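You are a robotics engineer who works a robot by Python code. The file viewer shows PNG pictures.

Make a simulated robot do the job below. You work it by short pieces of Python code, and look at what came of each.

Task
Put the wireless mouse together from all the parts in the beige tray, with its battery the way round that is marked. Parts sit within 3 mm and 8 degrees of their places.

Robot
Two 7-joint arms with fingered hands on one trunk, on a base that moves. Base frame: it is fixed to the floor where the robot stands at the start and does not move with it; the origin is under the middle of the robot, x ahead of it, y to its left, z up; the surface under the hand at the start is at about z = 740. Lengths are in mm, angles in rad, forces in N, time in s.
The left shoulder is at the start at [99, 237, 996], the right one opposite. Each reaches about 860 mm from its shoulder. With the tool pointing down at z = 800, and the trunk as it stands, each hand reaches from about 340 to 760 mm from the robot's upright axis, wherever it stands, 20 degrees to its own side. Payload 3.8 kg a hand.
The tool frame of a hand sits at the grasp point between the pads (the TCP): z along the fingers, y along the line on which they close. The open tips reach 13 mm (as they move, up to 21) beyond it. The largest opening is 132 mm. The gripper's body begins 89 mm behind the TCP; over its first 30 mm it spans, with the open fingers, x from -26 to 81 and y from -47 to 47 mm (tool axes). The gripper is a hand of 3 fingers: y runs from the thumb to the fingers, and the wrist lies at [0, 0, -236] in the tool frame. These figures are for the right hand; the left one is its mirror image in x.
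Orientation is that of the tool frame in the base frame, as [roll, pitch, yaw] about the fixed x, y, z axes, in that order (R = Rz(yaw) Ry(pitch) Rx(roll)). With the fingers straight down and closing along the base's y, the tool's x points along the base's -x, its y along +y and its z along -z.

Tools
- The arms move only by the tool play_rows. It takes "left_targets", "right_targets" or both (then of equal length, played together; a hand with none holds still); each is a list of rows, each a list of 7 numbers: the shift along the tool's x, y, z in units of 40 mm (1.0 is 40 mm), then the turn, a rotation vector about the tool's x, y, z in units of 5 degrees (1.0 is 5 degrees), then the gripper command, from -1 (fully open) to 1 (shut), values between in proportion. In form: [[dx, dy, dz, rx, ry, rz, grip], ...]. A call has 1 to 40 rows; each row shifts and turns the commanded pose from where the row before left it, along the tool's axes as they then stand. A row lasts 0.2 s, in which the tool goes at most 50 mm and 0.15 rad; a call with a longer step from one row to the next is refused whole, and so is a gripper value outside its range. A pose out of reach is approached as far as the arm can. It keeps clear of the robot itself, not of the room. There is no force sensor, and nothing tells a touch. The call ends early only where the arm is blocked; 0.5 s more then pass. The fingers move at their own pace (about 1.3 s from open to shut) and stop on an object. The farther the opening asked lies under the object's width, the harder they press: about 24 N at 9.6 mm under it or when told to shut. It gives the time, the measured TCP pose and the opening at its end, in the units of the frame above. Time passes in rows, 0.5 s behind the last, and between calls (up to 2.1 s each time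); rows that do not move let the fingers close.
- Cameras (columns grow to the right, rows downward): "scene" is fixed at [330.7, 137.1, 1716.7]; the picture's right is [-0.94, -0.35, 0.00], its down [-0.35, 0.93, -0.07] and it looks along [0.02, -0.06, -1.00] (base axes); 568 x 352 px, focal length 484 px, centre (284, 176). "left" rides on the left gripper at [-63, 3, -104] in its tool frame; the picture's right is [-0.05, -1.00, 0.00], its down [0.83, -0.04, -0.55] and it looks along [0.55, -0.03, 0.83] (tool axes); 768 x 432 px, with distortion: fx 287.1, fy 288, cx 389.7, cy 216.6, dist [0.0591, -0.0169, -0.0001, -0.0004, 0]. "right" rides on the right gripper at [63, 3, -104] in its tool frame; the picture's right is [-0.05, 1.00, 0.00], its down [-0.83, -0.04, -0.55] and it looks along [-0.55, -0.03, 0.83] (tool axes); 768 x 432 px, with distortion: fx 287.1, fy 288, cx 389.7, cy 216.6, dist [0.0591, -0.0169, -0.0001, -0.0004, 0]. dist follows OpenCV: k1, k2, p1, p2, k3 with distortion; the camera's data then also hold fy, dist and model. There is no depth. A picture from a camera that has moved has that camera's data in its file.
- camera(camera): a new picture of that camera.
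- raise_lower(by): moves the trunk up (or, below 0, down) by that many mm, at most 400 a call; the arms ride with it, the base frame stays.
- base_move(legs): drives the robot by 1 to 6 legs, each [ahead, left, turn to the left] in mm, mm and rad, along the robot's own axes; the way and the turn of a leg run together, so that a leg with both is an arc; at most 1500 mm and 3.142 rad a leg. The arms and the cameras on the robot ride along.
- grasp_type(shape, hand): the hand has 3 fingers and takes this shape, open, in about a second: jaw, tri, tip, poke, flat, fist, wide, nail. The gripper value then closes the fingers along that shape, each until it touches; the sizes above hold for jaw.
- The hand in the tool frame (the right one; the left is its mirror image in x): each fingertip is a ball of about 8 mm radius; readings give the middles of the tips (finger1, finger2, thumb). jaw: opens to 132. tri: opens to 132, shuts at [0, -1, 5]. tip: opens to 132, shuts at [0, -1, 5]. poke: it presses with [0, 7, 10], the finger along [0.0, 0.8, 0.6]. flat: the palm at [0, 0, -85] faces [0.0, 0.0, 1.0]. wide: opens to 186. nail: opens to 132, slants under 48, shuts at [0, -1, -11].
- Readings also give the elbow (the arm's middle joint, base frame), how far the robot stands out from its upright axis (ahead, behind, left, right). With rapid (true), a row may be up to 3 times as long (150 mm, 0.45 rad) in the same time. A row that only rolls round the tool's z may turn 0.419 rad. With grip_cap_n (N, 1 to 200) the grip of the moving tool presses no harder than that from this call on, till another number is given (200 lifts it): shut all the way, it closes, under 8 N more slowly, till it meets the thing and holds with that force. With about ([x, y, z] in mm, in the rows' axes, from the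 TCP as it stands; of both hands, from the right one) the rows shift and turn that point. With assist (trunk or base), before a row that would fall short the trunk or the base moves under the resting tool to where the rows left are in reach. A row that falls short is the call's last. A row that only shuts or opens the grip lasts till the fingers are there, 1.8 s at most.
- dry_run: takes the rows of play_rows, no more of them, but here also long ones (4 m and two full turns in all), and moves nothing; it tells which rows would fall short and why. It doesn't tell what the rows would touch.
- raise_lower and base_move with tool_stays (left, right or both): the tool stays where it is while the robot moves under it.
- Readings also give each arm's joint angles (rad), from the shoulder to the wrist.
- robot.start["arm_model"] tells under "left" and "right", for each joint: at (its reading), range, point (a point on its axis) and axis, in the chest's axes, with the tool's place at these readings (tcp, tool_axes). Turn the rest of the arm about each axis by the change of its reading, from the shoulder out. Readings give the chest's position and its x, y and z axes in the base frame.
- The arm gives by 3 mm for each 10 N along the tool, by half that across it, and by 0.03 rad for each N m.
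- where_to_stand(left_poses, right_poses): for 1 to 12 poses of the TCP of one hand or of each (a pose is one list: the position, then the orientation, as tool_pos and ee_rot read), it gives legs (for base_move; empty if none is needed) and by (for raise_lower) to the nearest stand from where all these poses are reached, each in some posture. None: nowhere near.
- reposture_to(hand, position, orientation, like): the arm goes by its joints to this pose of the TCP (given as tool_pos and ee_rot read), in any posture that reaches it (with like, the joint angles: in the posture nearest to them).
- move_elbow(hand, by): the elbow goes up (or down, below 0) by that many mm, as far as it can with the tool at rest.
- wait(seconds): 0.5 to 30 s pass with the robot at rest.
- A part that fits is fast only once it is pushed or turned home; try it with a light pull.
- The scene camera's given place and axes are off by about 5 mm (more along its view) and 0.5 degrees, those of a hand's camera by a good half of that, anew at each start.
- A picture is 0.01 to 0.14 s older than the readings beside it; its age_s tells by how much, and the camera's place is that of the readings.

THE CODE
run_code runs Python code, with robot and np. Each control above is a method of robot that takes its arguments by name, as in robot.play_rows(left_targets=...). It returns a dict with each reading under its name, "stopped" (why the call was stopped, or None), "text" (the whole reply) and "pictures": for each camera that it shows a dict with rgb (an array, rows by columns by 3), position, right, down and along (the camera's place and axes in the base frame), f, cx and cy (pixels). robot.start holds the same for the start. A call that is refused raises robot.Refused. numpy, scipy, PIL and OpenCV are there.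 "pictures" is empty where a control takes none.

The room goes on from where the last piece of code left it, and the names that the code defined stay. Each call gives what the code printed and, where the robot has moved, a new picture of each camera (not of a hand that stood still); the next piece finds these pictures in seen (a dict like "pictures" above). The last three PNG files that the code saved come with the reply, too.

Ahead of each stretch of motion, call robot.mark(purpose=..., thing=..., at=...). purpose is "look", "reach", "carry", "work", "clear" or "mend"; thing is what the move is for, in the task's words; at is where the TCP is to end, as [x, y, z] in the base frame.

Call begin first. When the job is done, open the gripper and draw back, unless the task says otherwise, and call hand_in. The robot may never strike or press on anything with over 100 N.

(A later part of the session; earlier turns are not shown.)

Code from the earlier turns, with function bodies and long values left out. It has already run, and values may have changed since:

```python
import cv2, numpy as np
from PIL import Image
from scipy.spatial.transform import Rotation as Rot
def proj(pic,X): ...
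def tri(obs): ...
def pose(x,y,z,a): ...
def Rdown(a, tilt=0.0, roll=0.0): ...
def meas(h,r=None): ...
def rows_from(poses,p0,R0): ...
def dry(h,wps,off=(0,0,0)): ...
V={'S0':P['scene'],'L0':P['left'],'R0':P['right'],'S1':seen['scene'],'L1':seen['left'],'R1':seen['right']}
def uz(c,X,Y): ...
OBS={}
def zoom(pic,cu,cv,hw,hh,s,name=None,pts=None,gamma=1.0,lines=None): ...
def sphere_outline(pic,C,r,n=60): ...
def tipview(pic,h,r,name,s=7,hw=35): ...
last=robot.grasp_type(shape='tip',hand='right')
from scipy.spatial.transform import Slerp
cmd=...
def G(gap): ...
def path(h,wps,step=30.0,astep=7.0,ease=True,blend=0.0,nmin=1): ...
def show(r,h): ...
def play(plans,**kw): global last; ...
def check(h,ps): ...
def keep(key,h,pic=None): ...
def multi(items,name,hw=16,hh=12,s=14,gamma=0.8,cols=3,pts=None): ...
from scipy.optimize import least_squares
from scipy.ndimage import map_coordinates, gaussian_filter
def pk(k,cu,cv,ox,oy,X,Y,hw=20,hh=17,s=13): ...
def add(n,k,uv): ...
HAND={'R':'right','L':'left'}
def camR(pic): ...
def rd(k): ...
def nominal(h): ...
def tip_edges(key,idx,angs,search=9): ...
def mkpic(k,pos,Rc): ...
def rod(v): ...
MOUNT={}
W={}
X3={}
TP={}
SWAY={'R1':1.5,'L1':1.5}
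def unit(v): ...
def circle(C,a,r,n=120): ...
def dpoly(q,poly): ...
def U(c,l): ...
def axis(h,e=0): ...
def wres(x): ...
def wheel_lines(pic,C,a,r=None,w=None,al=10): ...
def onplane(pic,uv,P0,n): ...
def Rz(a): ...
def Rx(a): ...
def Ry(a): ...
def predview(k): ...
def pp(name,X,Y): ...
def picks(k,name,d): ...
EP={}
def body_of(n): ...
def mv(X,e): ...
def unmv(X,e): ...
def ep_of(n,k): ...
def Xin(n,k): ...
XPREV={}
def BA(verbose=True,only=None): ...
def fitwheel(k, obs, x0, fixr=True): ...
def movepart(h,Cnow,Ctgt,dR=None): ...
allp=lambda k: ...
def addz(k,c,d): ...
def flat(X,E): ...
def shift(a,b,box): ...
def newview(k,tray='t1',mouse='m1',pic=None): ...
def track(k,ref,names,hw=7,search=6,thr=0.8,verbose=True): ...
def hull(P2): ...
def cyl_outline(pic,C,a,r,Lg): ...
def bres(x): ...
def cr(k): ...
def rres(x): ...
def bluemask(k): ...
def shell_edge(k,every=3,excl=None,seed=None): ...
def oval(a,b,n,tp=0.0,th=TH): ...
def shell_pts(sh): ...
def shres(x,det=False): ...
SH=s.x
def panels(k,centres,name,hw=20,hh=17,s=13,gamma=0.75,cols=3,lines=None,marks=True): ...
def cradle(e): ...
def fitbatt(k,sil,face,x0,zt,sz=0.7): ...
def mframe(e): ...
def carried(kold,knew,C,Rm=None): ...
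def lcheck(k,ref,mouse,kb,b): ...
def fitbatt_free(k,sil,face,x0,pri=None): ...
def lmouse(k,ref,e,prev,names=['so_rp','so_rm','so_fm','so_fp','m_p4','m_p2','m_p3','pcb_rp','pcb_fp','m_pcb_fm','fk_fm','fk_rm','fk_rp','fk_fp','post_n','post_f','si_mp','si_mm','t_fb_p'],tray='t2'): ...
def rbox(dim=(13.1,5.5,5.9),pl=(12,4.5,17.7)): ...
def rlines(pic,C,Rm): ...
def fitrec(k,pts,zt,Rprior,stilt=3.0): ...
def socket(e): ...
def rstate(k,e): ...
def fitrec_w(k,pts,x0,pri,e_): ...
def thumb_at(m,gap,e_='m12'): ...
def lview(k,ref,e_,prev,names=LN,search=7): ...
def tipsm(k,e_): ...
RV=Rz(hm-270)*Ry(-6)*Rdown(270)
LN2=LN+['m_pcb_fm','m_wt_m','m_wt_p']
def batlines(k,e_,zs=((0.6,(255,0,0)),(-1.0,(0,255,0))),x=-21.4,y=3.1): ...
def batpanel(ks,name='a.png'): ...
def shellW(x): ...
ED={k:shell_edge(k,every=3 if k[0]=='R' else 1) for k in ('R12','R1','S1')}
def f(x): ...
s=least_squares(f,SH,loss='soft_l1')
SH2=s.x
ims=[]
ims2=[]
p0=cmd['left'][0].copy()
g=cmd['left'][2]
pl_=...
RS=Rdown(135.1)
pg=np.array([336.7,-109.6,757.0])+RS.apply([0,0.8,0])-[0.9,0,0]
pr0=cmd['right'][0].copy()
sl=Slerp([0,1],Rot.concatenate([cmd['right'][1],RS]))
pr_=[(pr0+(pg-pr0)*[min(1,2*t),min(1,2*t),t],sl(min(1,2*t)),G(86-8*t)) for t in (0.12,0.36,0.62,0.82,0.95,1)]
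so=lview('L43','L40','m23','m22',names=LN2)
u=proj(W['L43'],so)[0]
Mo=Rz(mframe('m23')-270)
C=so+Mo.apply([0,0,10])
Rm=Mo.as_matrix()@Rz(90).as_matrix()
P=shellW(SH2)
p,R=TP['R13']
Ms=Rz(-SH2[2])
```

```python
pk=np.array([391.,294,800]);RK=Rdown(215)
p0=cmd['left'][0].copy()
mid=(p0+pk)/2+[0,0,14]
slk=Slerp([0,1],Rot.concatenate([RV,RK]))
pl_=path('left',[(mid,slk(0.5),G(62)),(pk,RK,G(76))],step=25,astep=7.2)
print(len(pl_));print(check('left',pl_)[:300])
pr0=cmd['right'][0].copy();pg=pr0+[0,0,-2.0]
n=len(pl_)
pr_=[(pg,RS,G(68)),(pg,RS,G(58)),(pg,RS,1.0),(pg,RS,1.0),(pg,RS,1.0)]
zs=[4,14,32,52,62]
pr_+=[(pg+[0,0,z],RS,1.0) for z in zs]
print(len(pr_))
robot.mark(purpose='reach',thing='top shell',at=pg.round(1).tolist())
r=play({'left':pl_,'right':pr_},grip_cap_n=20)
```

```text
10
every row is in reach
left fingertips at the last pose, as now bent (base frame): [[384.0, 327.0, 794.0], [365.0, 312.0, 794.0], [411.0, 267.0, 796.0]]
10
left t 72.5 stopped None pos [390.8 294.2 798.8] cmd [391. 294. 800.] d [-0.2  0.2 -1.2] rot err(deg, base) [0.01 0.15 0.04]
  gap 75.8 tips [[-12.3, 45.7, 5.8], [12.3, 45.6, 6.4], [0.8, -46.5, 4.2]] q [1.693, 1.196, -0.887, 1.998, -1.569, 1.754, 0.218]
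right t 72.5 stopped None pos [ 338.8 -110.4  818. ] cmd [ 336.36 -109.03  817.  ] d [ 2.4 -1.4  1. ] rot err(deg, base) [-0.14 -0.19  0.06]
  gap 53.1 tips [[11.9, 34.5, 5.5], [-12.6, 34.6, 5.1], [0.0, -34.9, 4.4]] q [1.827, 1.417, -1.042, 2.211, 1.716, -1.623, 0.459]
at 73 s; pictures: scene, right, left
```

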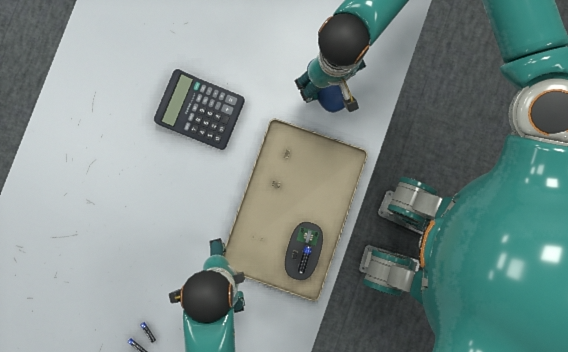

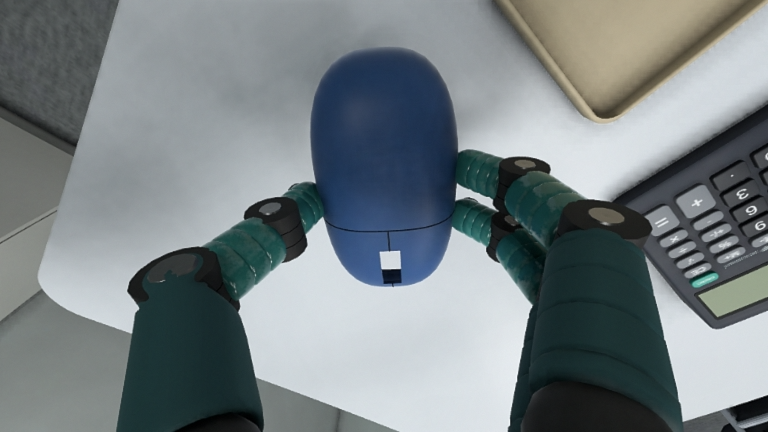

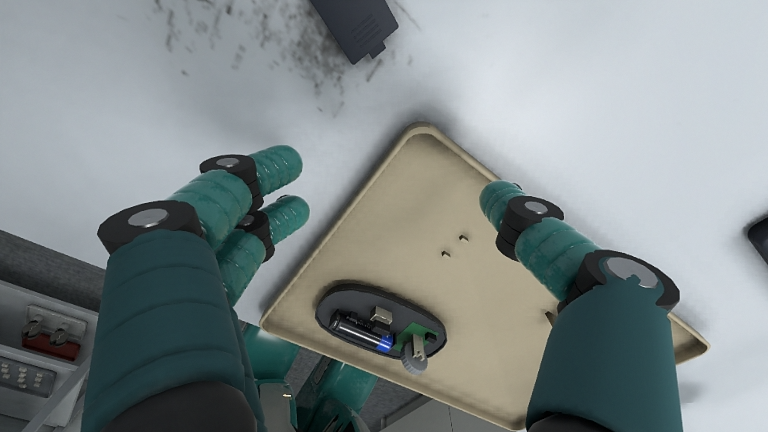

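```python
EP['m24']=EP['m23'].copy();newview('L44','t2','m23');newview('R14','t2','m23');SWAY['L44']=1.3
pts={n:proj(W['L44'],Xin(n,'L44'))[0] for n in OBS if body_of(n)=='mouse' and n in X3}
zoom(V['L44'],382,328,72,52,10,'b.png',gamma=0.6,pts=list(pts.values()))
zoom(V['L44'],382,328,72,52,10,'c.png',gamma=0.6)
print({n:v.round(1).tolist() for n,v in pts.items()})
a=np.hstack([zoom(V[k],390,v,22,32,12,gamma=0.7) for k,v in (('R12',190),('R13',256),('R14',260))]);Image.fromarray(a).save('a.png')
```

```text
b.png crop (310, 276, 10)
c.png crop (310, 276, 10)
{'pcb_rp': [410.6, 322.3], 'pcb_fp': [437.2, 334.2], 'pcb_rm': [384.1, 346.0], 'plus': [378.3, 332.0], 'minus': [343.3, 318.1], 'so_rp': [373.1, 314.1], 'so_fp': [390.5, 321.4], 'so_fm': [384.6, 327.0], 'so_rm': [367.6, 319.9], 'fk_rp': [411.8, 356.3], 'fk_fp': [420.1, 359.7], 'fk_rm': [403.2, 363.4], 'fk_fm': [411.2, 366.6], 'm_pcb_fm': [409.7, 356.0], 'm_fb_f': [408.9, 346.3], 'm_fb_r': [400.3, 342.7], 'm_p1': [371.6, 342.1], 'm_p2': [382.8, 332.3], 'm_p3': [340.2, 330.9], 'm_p4': [350.9, 319.5], 'm_wt_m': [326.3, 328.3], 'm_wt_p': [333.1, 320.4], 'm_wb_m': [328.6, 316.6], 'm_wb_p': [335.3, 308.7], 'm_v0': [320.8, 324.5], 'm_v1': [315.3, 315.8], 'm_v2': [316.0, 309.0], 'm_v3': [320.2, 302.8], 'm_v4': [325.5, 297.3], 'm_v5': [335.1, 292.0], 'm_v6': [350.0, 290.3], 'm_v7': [369.1, 293.7]}
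at 73 s; pictures: b.png, c.png, a.png
```

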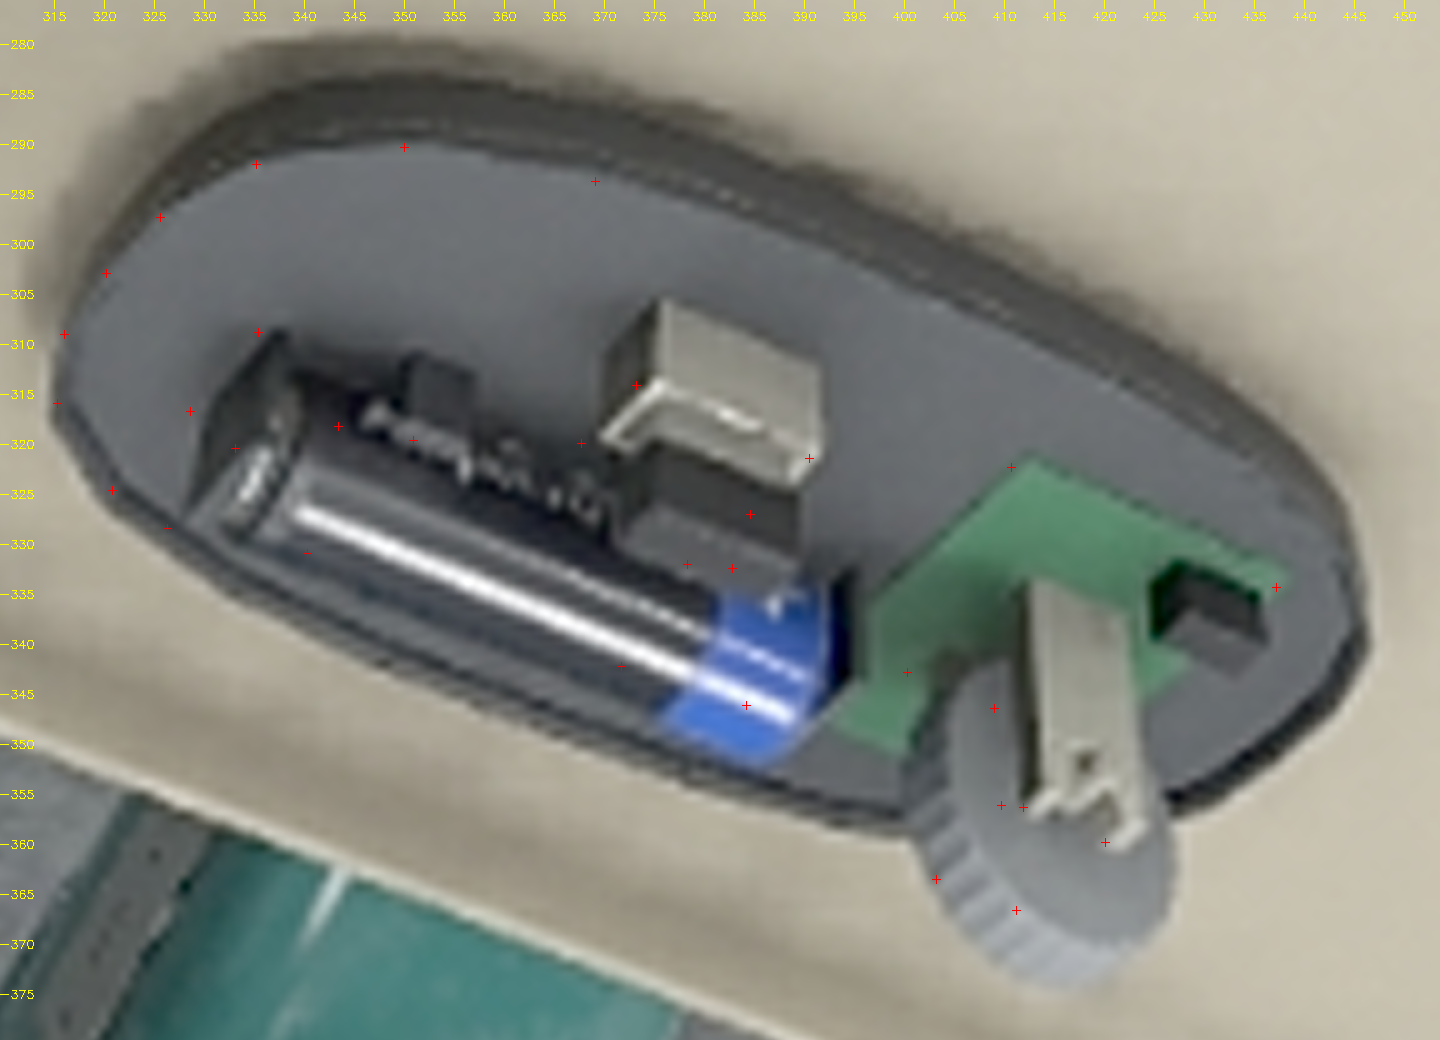

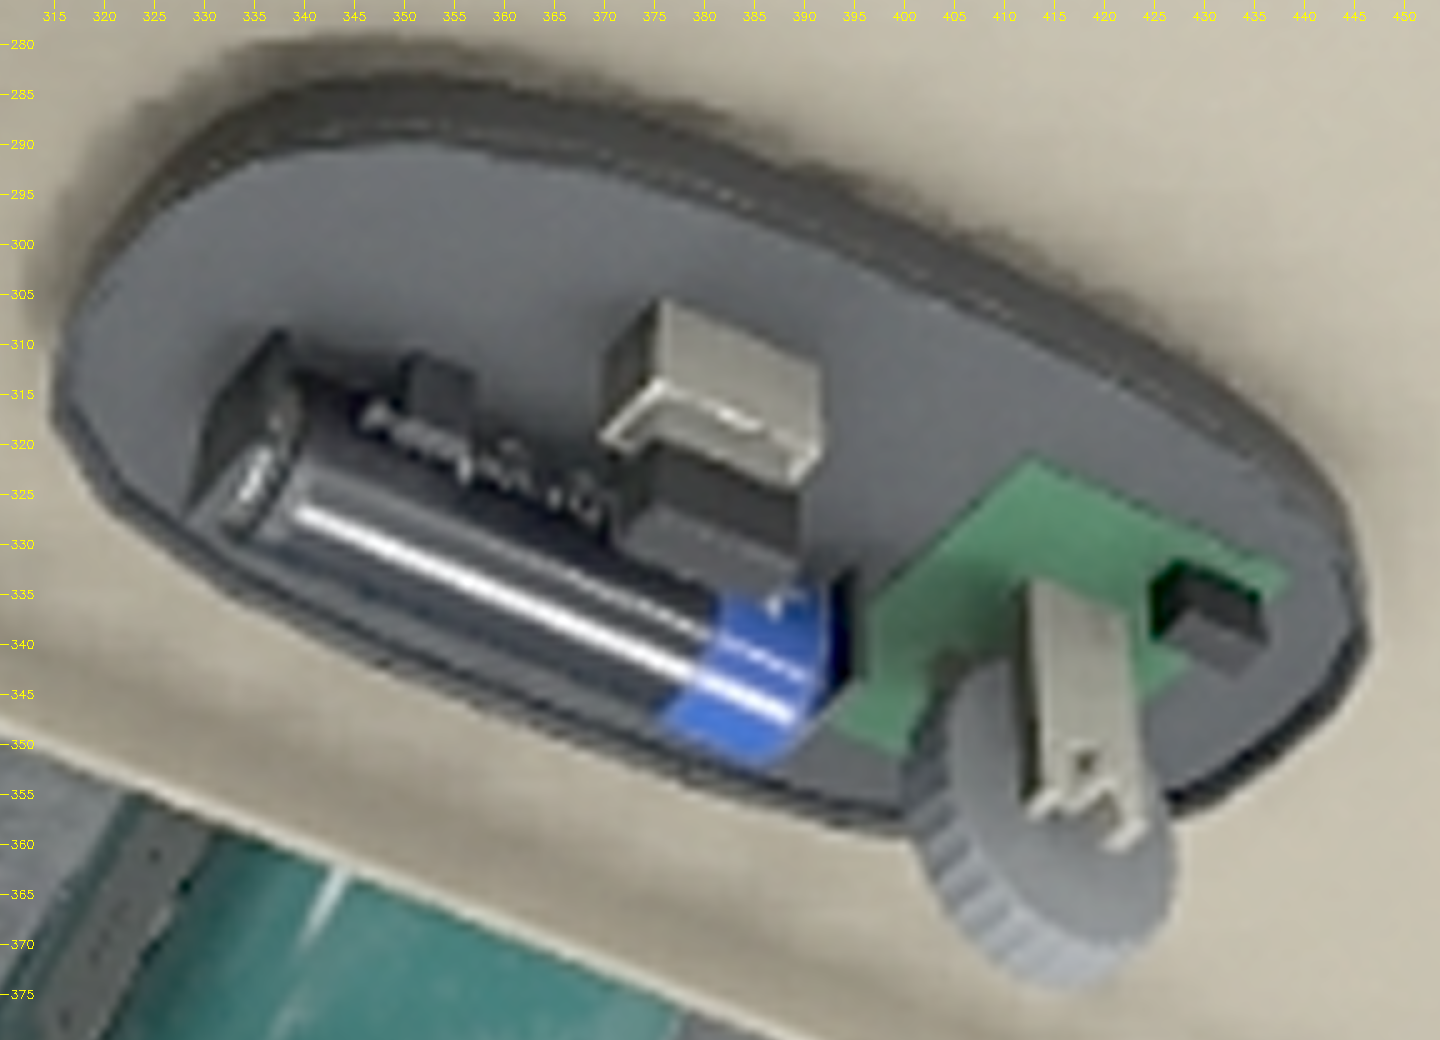

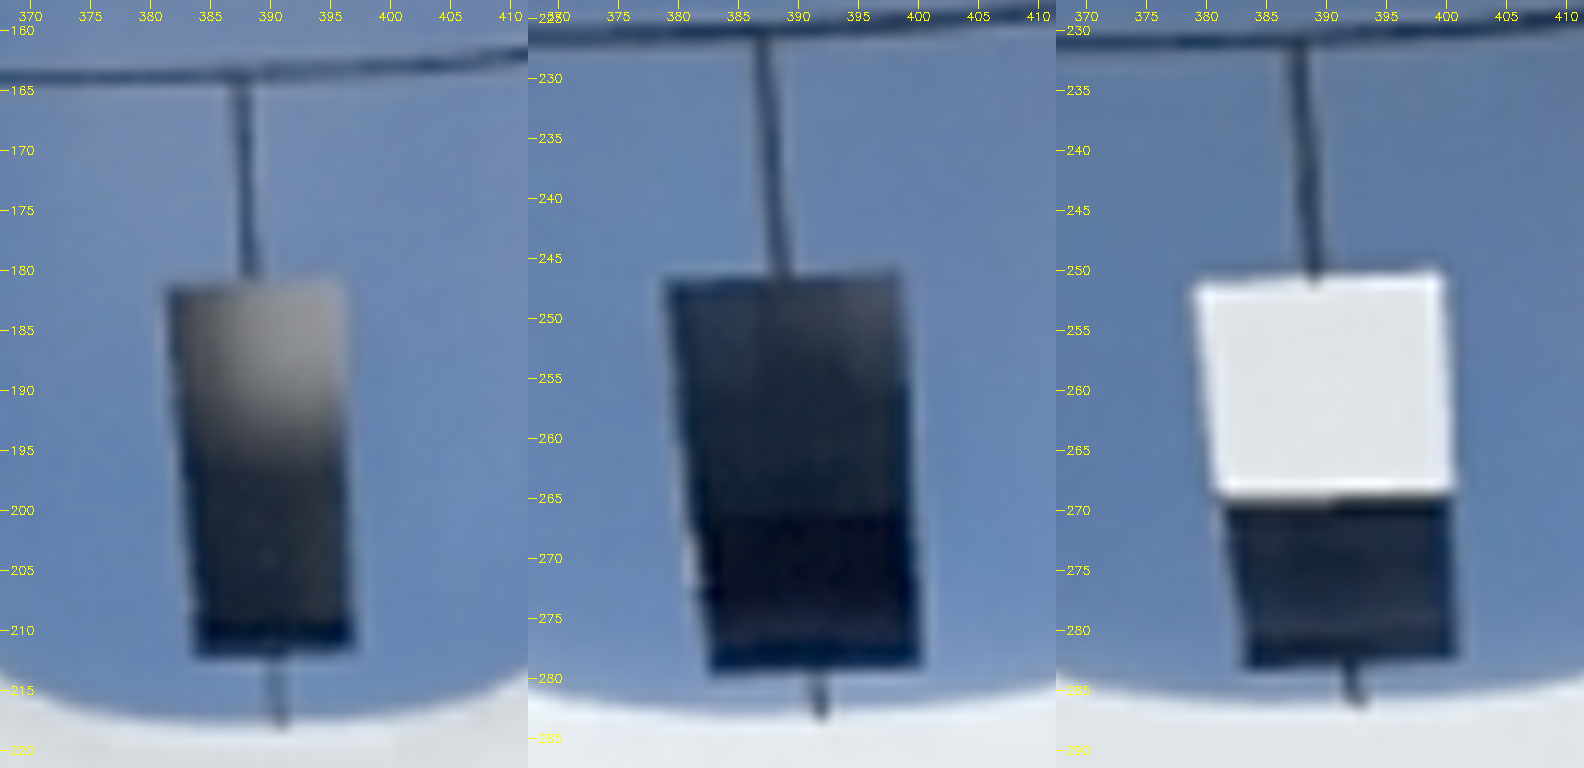

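```python
c=(310,276,10)
addz('L44',c,{'pcb_rp':(1027,456),'pcb_fp':(1291,575),'so_rp':(657,379),'so_fp':(823,450),'so_rm':(598,435),'m_wb_p':(280,328),'m_wt_m':(186,519),'fk_rp':(1034,800),'fk_fp':(1118,835)})
for n in ('fk_rp','fk_fp'): OBS[n].pop('L44')
track('L44','L43',['post_n','post_f'],hw=6,search=5,thr=0.7)
BA(verbose=False)
print([ (n,(proj(W['L44'],Xin(n,'L44'))[0]-OBS[n]['L44']).round(1)) for n in OBS if 'L44' in OBS[n]],XPREV['L44'].round(1),EP['m23'].round(1))
# shell marks
def pz(x0,y0,X,Y,s=12): return (x0+(X+0.5)/s-0.5,y0+(Y+0.5)/s-0.5)
SP={'R12':{'T':pz(368,158,239,75),'rl':pz(368,158,164,286),'rr':pz(368,158,344,277),'fl':pz(368,158,192,659),'fr':pz(368,158,357,652)},
    'R13':{'T':pz(368,224,761-528,31),'rl':pz(368,224,663-528,277),'rr':pz(368,224,902-528,269),'fl':pz(368,224,708-528,677),'fr':pz(368,224,925-528,670)},
    'R14':{'T':pz(368,228,1298-1056,38),'rl':pz(368,228,1192-1056,282),'rr':pz(368,228,1443-1056,270),'fl':pz(368,228,1241-1056,671),'fr':pz(368,228,1460-1056,659)}}
ED['R13']=shell_edge('R13',every=4);ED['R14']=shell_edge('R14',every=4)
zoom(V['R14'],390,170,130,130,4,'a.png',pts=ED['R14'])
zoom(V['R13'],390,170,130,130,4,'b.png',pts=ED['R13'])
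```

```text
L44 {'post_n': ([4.6, -4.8], 0.78)}
[('pcb_rp', array([0.1, 0.2])), ('pcb_fp', array([0.3, 0.2])), ('so_rp', array([-0.2, -0.3])), ('so_fp', array([ 0.4, -0.1])), ('so_rm', array([ 0.1, -0.1])), ('post_n', array([-1.8,  3. ])), ('m_wt_m', array([ 0., -0.])), ('m_wb_p', array([-0.4, -0.5]))] [-1.8  0.7  0.4 -0.1 -0.2 -1.2] [-6.3  4.7 48.3]
a.png crop (260, 40, 4)
b.png crop (260, 40, 4)
at 73 s; pictures: a.png, b.png
```

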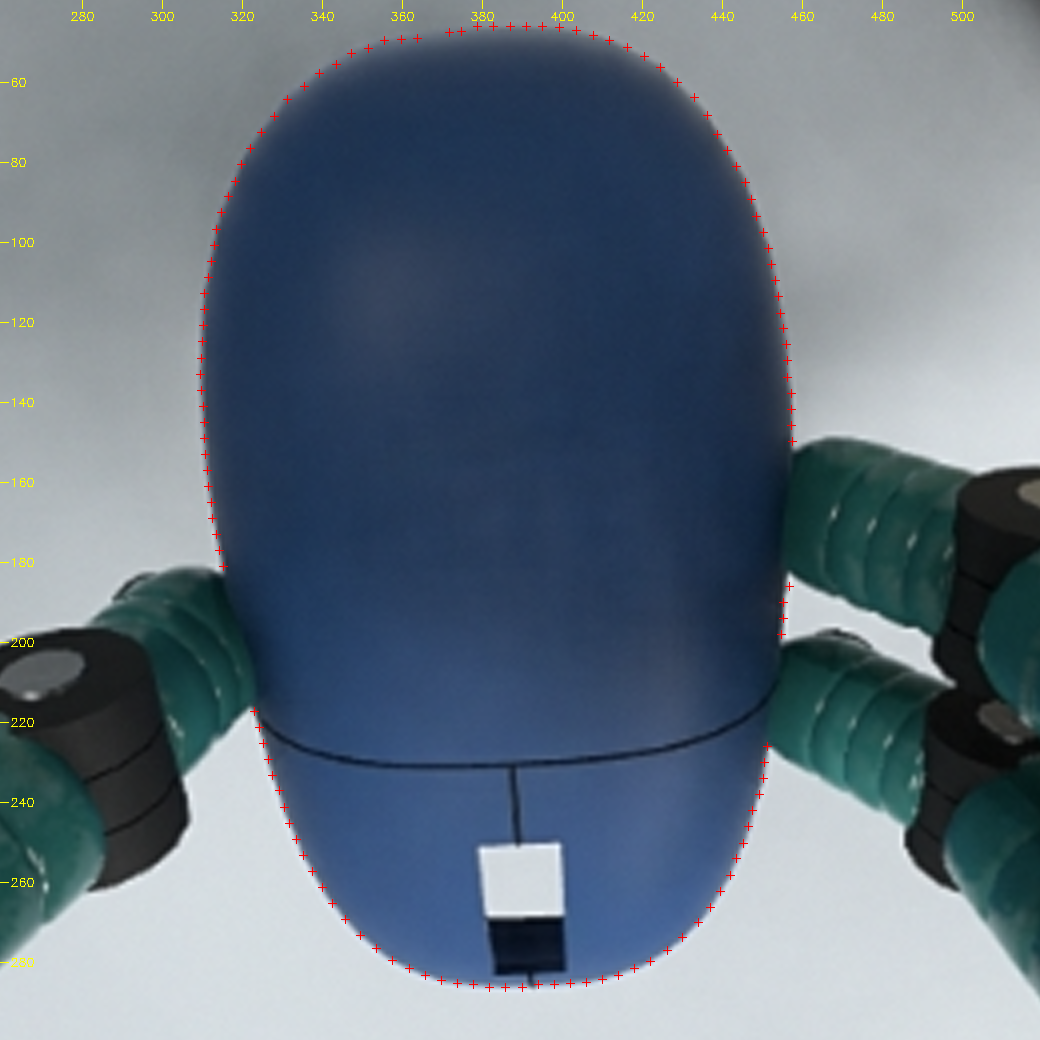

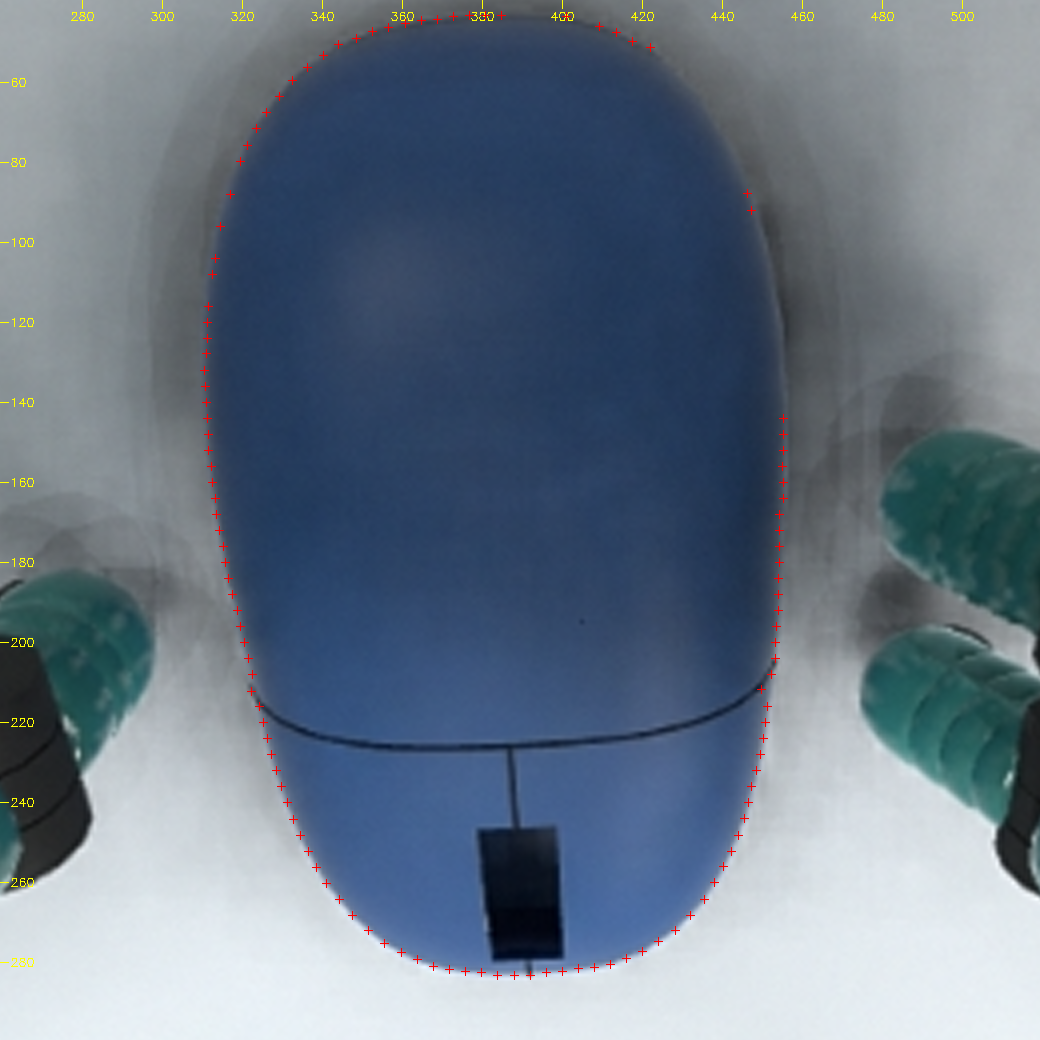

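```python
OBS['post_n'].pop('L44',None);BA(verbose=False)
def marks(m):
    uT,zT,u1,z1,u2,z2,w=m
    return {'T':np.array([uT,0,zT]),'rl':np.array([u1,-w,z1]),'rr':np.array([u1,w,z1]),'fl':np.array([u2,-w,z2]),'fr':np.array([u2,w,z2])}
def pert(k,d):
    p,R=TP[k];m=MOUNT[HAND[k[0]]];R2=rod(np.array(d[3:])/1000)@R
    return mkpic(k,p+d[:3]+R2@m[0],R2@m[1])
FLIP=np.array([[-1,0,0],[0,1,0],[0,0,-1.]])   # shell axes (front,left,up) in tool axes
def inhand(h6): return np.array(h6[:3]),FLIP@rod(np.radians(h6[3:]))
def f(x,det=False):
    sh=x[3:10];P=shell_pts(sh);M=marks(x[10:17]);Rt=Rz(x[2]).as_matrix();Ct=np.array([x[0],x[1],740.])
    r=[];D={}
    for k,d in (('R12',x[17:23]),('R13',x[23:29]),('R14',None)):
        if d is not None: pic=pert(k,d);C,Rm=Ct,Rt;r+=[d[:3]/0.55,d[3:]/1.3]
        else:
            pic=W[k];c,Rh=inhand(x[29:35]);p,R=TP[k];C,Rm=p+R@c,R@Rh
        e=dpoly(ED[k],hull(proj(pic,C+P@Rm.T)));r.append(e/1.0)
        e2=np.array([proj(pic,C+Rm@M[n])[0]-SP[k][n] for n in M]);r.append(e2.ravel()/0.25);D[k]=(e.std().round(2),e2.round(1).tolist())
    r.append([(sh[4]-25.3)/1.0,sh[3]/0.02,sh[6]/0.1,(sh[5]-3.5)/1.0]);r.append(x[32:35]/1.5)
    return D if det else np.concatenate(r)
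x0=np.r_[SH2,[10,25,20,24,40,22,4.2],np.zeros(12),[0,-0.7,16,0,0,0]]
s=least_squares(f,x0,loss='soft_l1');sd=np.sqrt(np.diag(np.linalg.inv(s.jac.T@s.jac)))
print('table',s.x[:3].round(2),'shape',s.x[3:10].round(2),'marks',s.x[10:17].round(1));print('pert',s.x[17:29].round(1));print('inhand',s.x[29:].round(2),sd[29:].round(2));print(f(s.x,True))
SHP=s.x[3:10].copy();SHM=s.x[10:17].copy();IH=s.x[29:].copy()
zoom(V['L43'],395,180,70,100,6,'b.png',gamma=0.6)
```

```text
code43:24: RuntimeWarning: divide by zero encountered in scalar power
  rr=np.cos(ph)**(2/m);zz=np.sin(ph)**(2/m)
code137:17: RuntimeWarning: invalid value encountered in matmul
  e=dpoly(ED[k],hull(proj(pic,C+P@Rm.T)));r.append(e/1.0)
Traceback (most recent call last):
  File "code137", line 22, in <module>
    s=least_squares(f,x0,loss='soft_l1');sd=np.sqrt(np.diag(np.linalg.inv(s.jac.T@s.jac)))
  File "code137", line 17, in f
    e=dpoly(ED[k],hull(proj(pic,C+P@Rm.T)));r.append(e/1.0)
                  ~~~~^^^^^^^^^^^^^^^^^^^^
  File "code41", line 4, in hull
    h=ConvexHull(P2);q=P2[h.vertices];return np.vstack([q,q[:1]])
ValueError: Points cannot contain NaN
at 73 s; pictures: none, as the robot has not moved
```

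```python
lo=np.full(35,-np.inf);hi=np.full(35,np.inf);lo[3:10]=[50,27,2,-0.1,20,2,-0.3];hi[3:10]=[60,34,4,0.1,32,6,0.3]
print(f(x0,True))
s=least_squares(f,x0,bounds=(lo,hi),x_scale='jac',loss='soft_l1');sd=np.sqrt(np.diag(np.linalg.inv(s.jac.T@s.jac)))
print('table',s.x[:3].round(2),'shape',s.x[3:10].round(2),'marks',s.x[10:17].round(1));print('pert',s.x[17:29].round(1));print('inhand',s.x[29:].round(2),sd[29:].round(2));print(f(s.x,True))
SHP=s.x[3:10].copy();SHM=s.x[10:17].copy();IH=s.x[29:].copy()
zoom(V['L43'],395,180,70,100,6,'b.png',gamma=0.6)
```

```text
{'R12': (np.float64(0.19), [[0.5, 3.2], [0.7, 0.4], [-0.6, 0.6], [0.3, -4.7], [-0.7, -4.6]]), 'R13': (np.float64(0.89), [[0.4, 2.8], [0.6, -0.5], [-0.6, -0.7], [-0.1, -4.9], [-1.1, -5.0]]), 'R14': (np.float64(1.35), [[-0.6, 2.5], [0.1, -0.7], [-1.9, -0.5], [-0.8, -4.1], [-1.8, -3.8]])}
table [ 336.59 -109.48  -44.89] shape [55.18 30.57  2.78 -0.   25.53  3.43  0.05] marks [ 6.3 28.6 17.8 27.5 42.9 22.9  4.5]
pert [-0.1  0.1 -0.2  0.2 -0.   0.   0.1 -0.1  0.2 -0.1  0.  -0. ]
inhand [ 0.15 -0.24 16.61 -0.07  0.89 -0.01] [0.63 0.07 0.5  0.24 0.26 0.1 ]
{'R12': (np.float64(0.18), [[0.1, -0.0], [-0.1, -0.0], [-0.2, 0.1], [0.1, -0.0], [-0.1, 0.0]]), 'R13': (np.float64(0.43), [[0.1, -0.1], [-0.4, 0.0], [0.3, -0.2], [-0.1, 0.0], [-0.1, -0.1]]), 'R14': (np.float64(0.32), [[0.0, 0.1], [0.1, -0.0], [-0.1, 0.1], [0.1, -0.0], [-0.0, 0.2]])}
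b.png crop (325, 80, 6)
at 73 s; pictures: b.png
```

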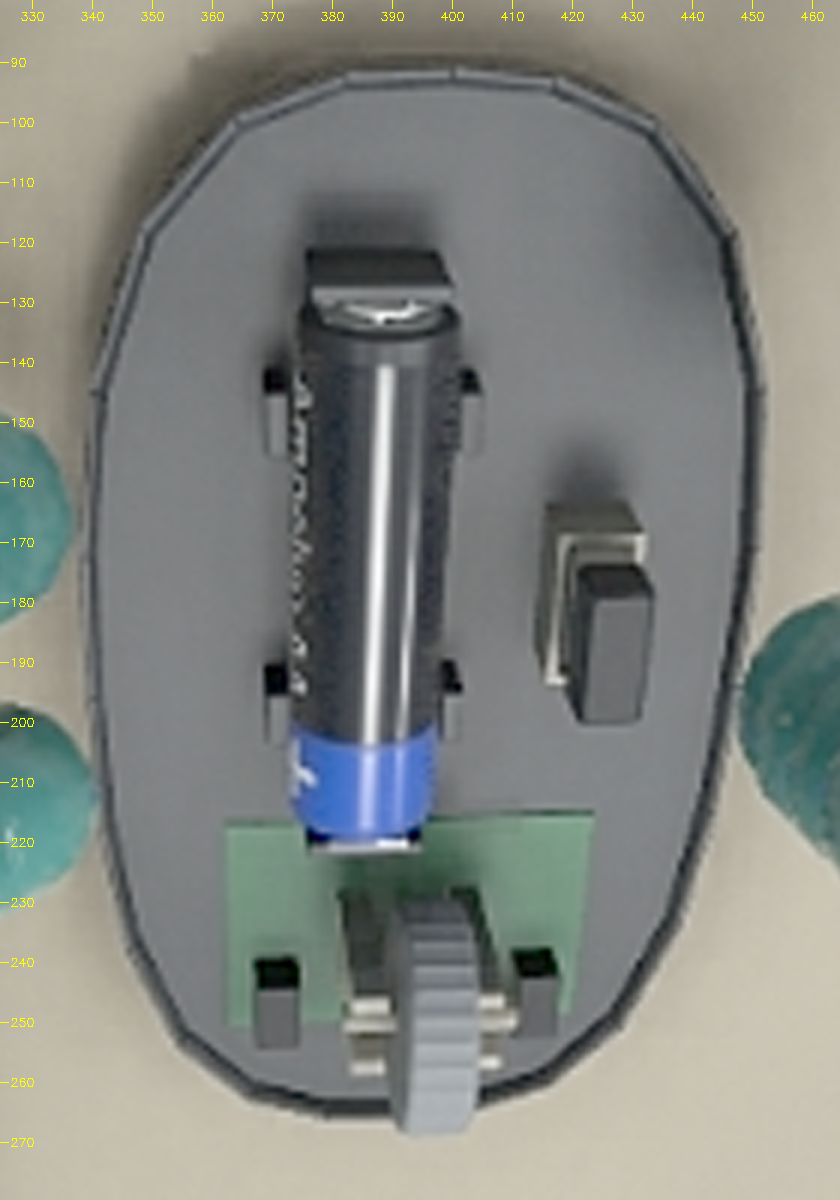

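```python
so=socket('m23');hm=mframe('m23');Mi=Rz(-(hm-270));z0=so[2]-7.7;print(so.round(1),hm)
# inner rim edge (floor/rim boundary) along radial lines
def rim_edge(k,e_,ths,zf=-7.7):
    so=socket(e_);Mo=Rz(mframe(e_)-270);g=cv2.cvtColor(V[k]['rgb'],cv2.COLOR_RGB2GRAY).astype(float);out=[]
    from scipy.ndimage import gaussian_filter1d
    for th in ths:
        u,v=oval(56,31,2.8,0,np.array([th]));n=unit(np.array([v[0]/31**2,u[0]/56**2,0]))
        P0=np.array([-15.5+v[0],-11.7+u[0],zf]);t=np.arange(-3,2.0,0.05)
        q=proj(W[k],so+Mo.apply(P0+t[:,None]*n));pr=map_coordinates(g,[q[:,1],q[:,0]],order=1);d=gaussian_filter1d(np.gradient(pr),4)
        i=np.argmin(d)
        if d[i]<-0.3: out.append(P0+t[i]*n)
    return np.array(out)
ths=np.arctan2(np.sign(np.sin(np.linspace(0,2*np.pi,120)))*abs(np.sin(np.linspace(0,2*np.pi,120)))**1.4,np.sign(np.cos(np.linspace(0,2*np.pi,120)))*abs(np.cos(np.linspace(0,2*np.pi,120)))**1.4)
E=rim_edge('L43','m23',ths)
E=E[~((E[:,1]<-55)&(abs(E[:,0]+11)<9))]
def fo(x):
    c,s_=np.cos(x[2]),np.sin(x[2]);dx=E[:,0]-x[0];dy=E[:,1]-x[1];a=c*dx+s_*dy;b=-s_*dx+c*dy
    rr=(abs(a/x[3])**x[5]+abs(b/x[4])**x[5])**(1/x[5]);return (1-1/rr)*np.hypot(a,b)
s=least_squares(fo,[-15.5,-11.7,0,31,56,2.8],loss='soft_l1',f_scale=0.3);print(s.x.round(3),np.degrees(s.x[2]).round(2),np.median(abs(s.fun)).round(2))
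RIM=s.x
zoom(V['L43'],395,180,70,100,6,'b.png',gamma=0.6,pts=proj(W['L43'],so+Rz(hm-270).apply(E)))
```

```text
[281.8 221.2 761. ] 274.2129162592164
[-15.408 -12.114   0.004  31.386  56.661   2.65 ] 0.23 0.17
b.png crop (325, 80, 6)
at 73 s; pictures: b.png
```

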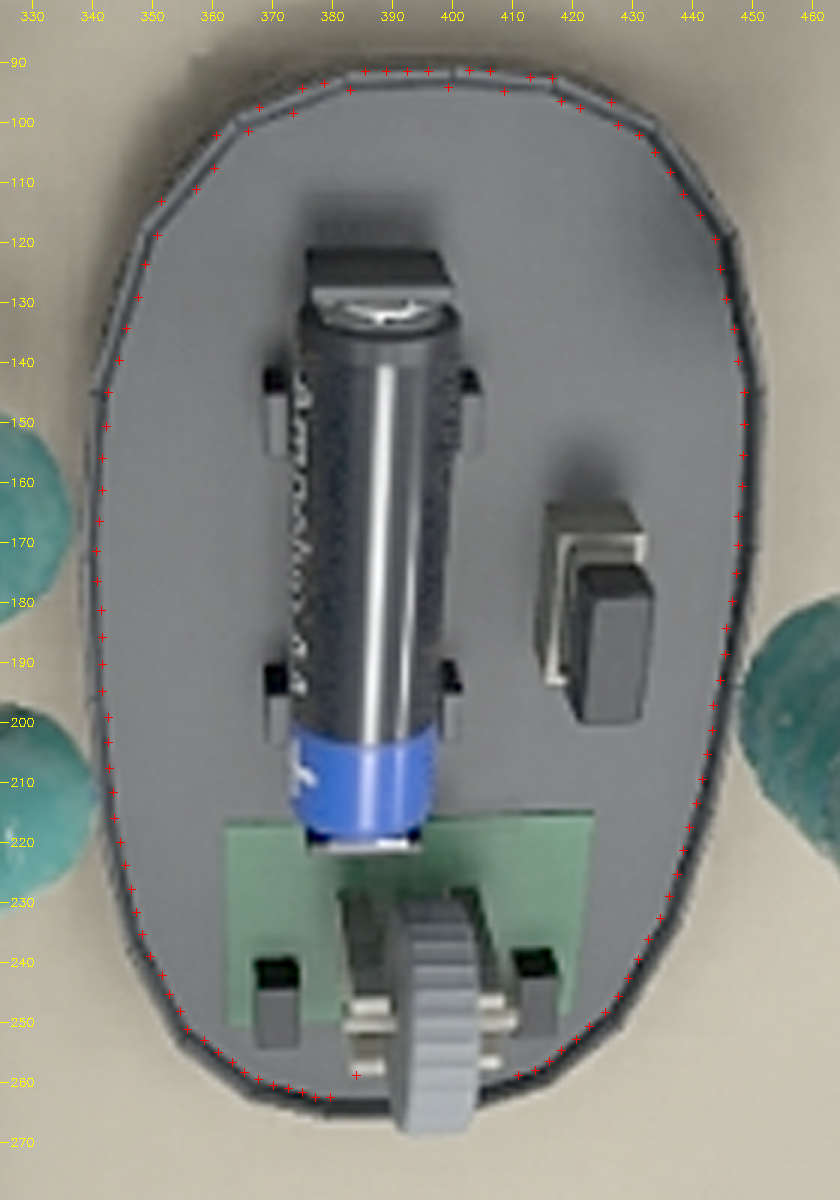

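```python
def shell_target(e_,dz=0.0):
    so=socket(e_);hm=mframe(e_)+0.1;C=so+Rz(hm-270).apply([-15.45,-12.0,-7.7+dz]);Rm=Rz(hm).as_matrix()
    c,Rh=inhand(IH);R=Rm@Rh.T;return C-R@c,Rot.from_matrix(R)
pt,RP=shell_target('m23',38);print(pt,RP.as_euler('xyz',degrees=True))
errR=np.array([0.8,0,0.5])
pt=pt-errR
p0=cmd['right'][0];sl=Slerp([0,1],Rot.concatenate([RS,RP]))
wp=[(p0+(pt-p0)*0.5+[0,0,20],sl(0.55),None),(p0+(pt-p0)*[0.92,0.92,1]+[0,0,12],sl(0.98),None),(pt,RP,None)]
ps=path('right',wp,step=36)
print(len(ps));print(check('right',ps+[(pt-[0,0,22],RP,1.0),(pt-[0,0,45],RP,1.0)]))
```

```text
[267.547 208.175 807.9  ] [179.933   0.893  94.319]
11
every row is in reach
right fingertips at the last pose, as now bent (base frame): [[302.0, 221.0, 758.0], [304.0, 197.0, 758.0], [233.0, 204.0, 759.0]]
at 73 s; pictures: scene
```

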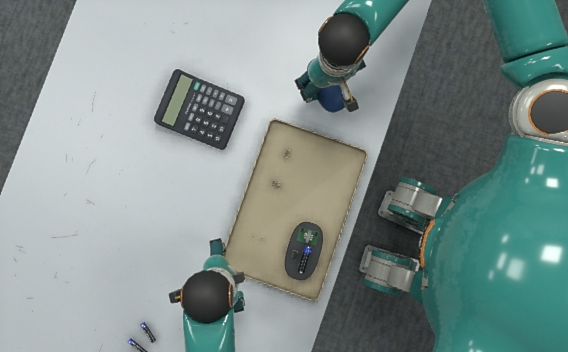

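```python
robot.mark(purpose='carry',thing='top shell',at=pt.round(1).tolist())
r=play({'right':ps})
```

```text
right t 75.3 stopped None pos [270.1 205.3 808.2] cmd [266.75 208.17 807.4 ] d [ 3.4 -2.9  0.8] rot err(deg, base) [-0.01 -0.25 -0.06]
  gap 52.9 tips [[11.9, 34.5, 5.5], [-12.6, 34.6, 5.1], [0.0, -34.9, 4.4]] q [2.168, 0.415, -1.251, 1.824, 1.627, -1.646, 1.81]
at 75 s; pictures: scene, right
```

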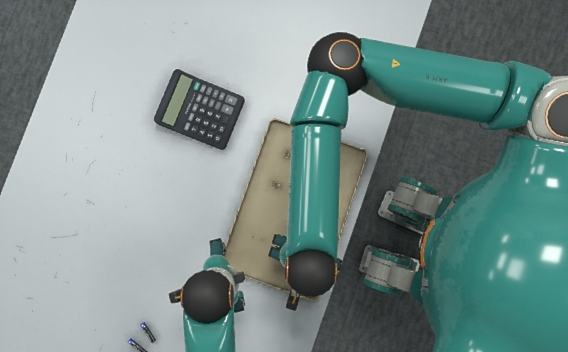

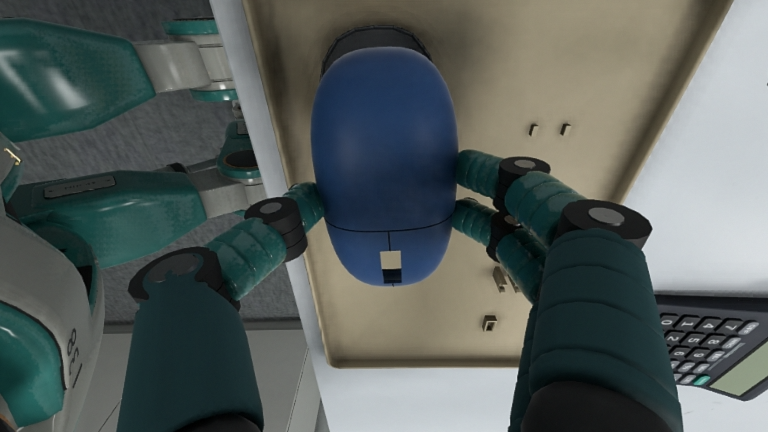

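```python
newview('R15','t2','m23');SWAY['R15']=1.3
pl=robot.camera(camera='left')['pictures']['left'];newview('L45','t2','m23',pic=pl)
Image.fromarray(V['R15']['rgb']).resize((1536,864),Image.LANCZOS).save('a.png')
def held(k):
    c,Rh=inhand(IH);p,R=TP[k];return p+R@c,R@Rh
C,Rm=held('R15');P=C+shell_pts(SHP)@Rm.T
u,v=oval(*SHP[:4]);B=C+np.stack([u,v,0*u],1)@Rm.T
zoom(V['L45'],385,345,90,80,7,'b.png',gamma=0.7,lines=[hull(proj(W['L45'],P)),(proj(W['L45'],B),(0,255,0))])
print(C,shell_target('m23',38)[0],TP['R15'][0])
```

```text
b.png crop (295, 265, 7)
[269.961 205.171 791.591] [267.547 208.175 807.9  ] [270.1 205.3 808.2]
at 75 s; pictures: a.png, b.png
```

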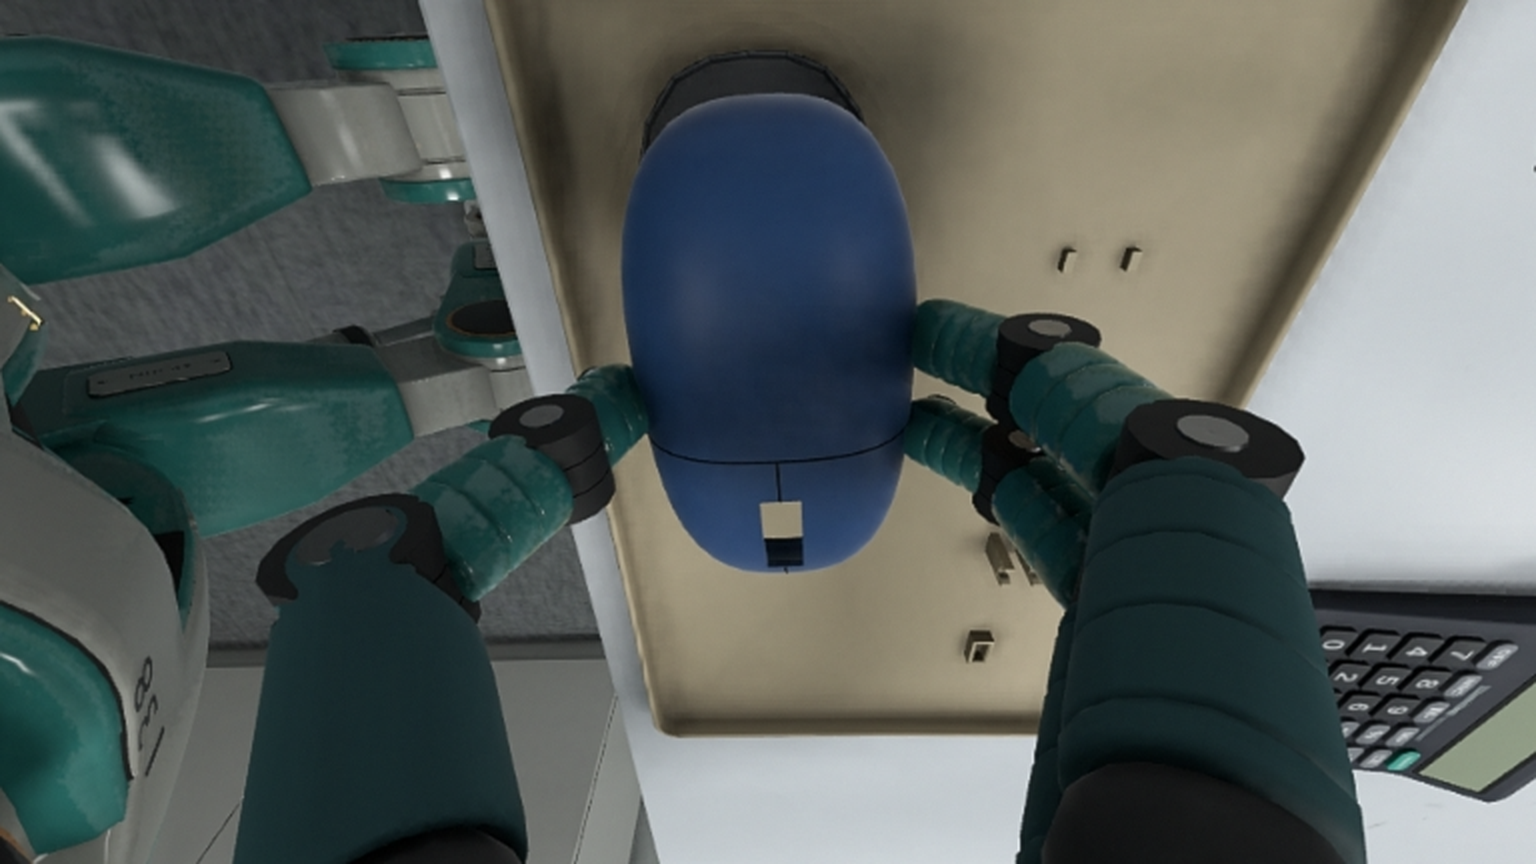

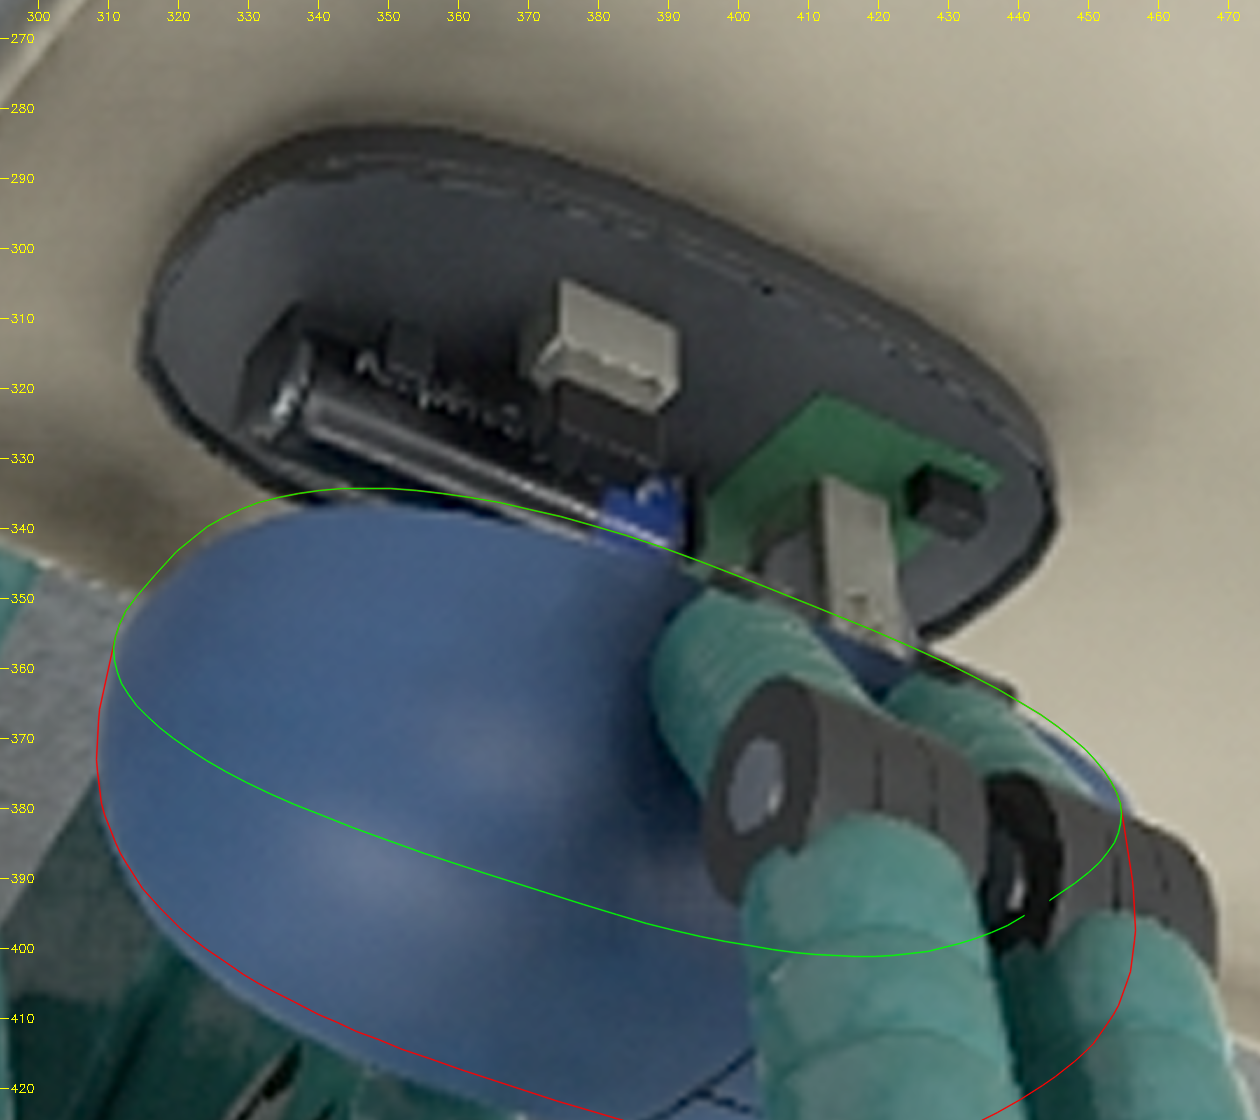

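```python
SWAY['L45']=1.3
track('L45','L44',['pcb_rp','pcb_fp','so_rp','so_fp','so_rm'],hw=5,search=4,thr=0.8)
VN=['m_v%d'%i for i in range(8)]
track('R15','L43',['post_n','post_f','si_mm','si_mp'],hw=6,search=6,thr=0.75)
track('R15','R11',['post_n','post_f','si_mm','si_mp','si_pp'],hw=6,search=6,thr=0.75)
zoom(V['R15'],378,50,65,35,11,'a.png',gamma=0.45,pts=[proj(W['R15'],Xin(n,'R15'))[0] for n in VN])
zoom(V['R15'],378,50,65,35,11,'b.png',gamma=0.45)
```

```text
L45 {'pcb_rp': ([1.5, 0.7], 0.9), 'so_rp': ([1.6, 0.7], 0.88), 'so_fp': ([1.1, 0.7], 0.89)}
R15 {'post_n': ([-0.2, 0.1], 0.95), 'post_f': ([-0.0, 0.2], 0.97), 'si_mm': ([-0.5, -0.5], 0.97), 'si_mp': ([-0.4, -0.4], 0.92)}
R15 {}
a.png crop (313, 15, 11)
b.png crop (313, 15, 11)
at 75 s; pictures: a.png, b.png
```

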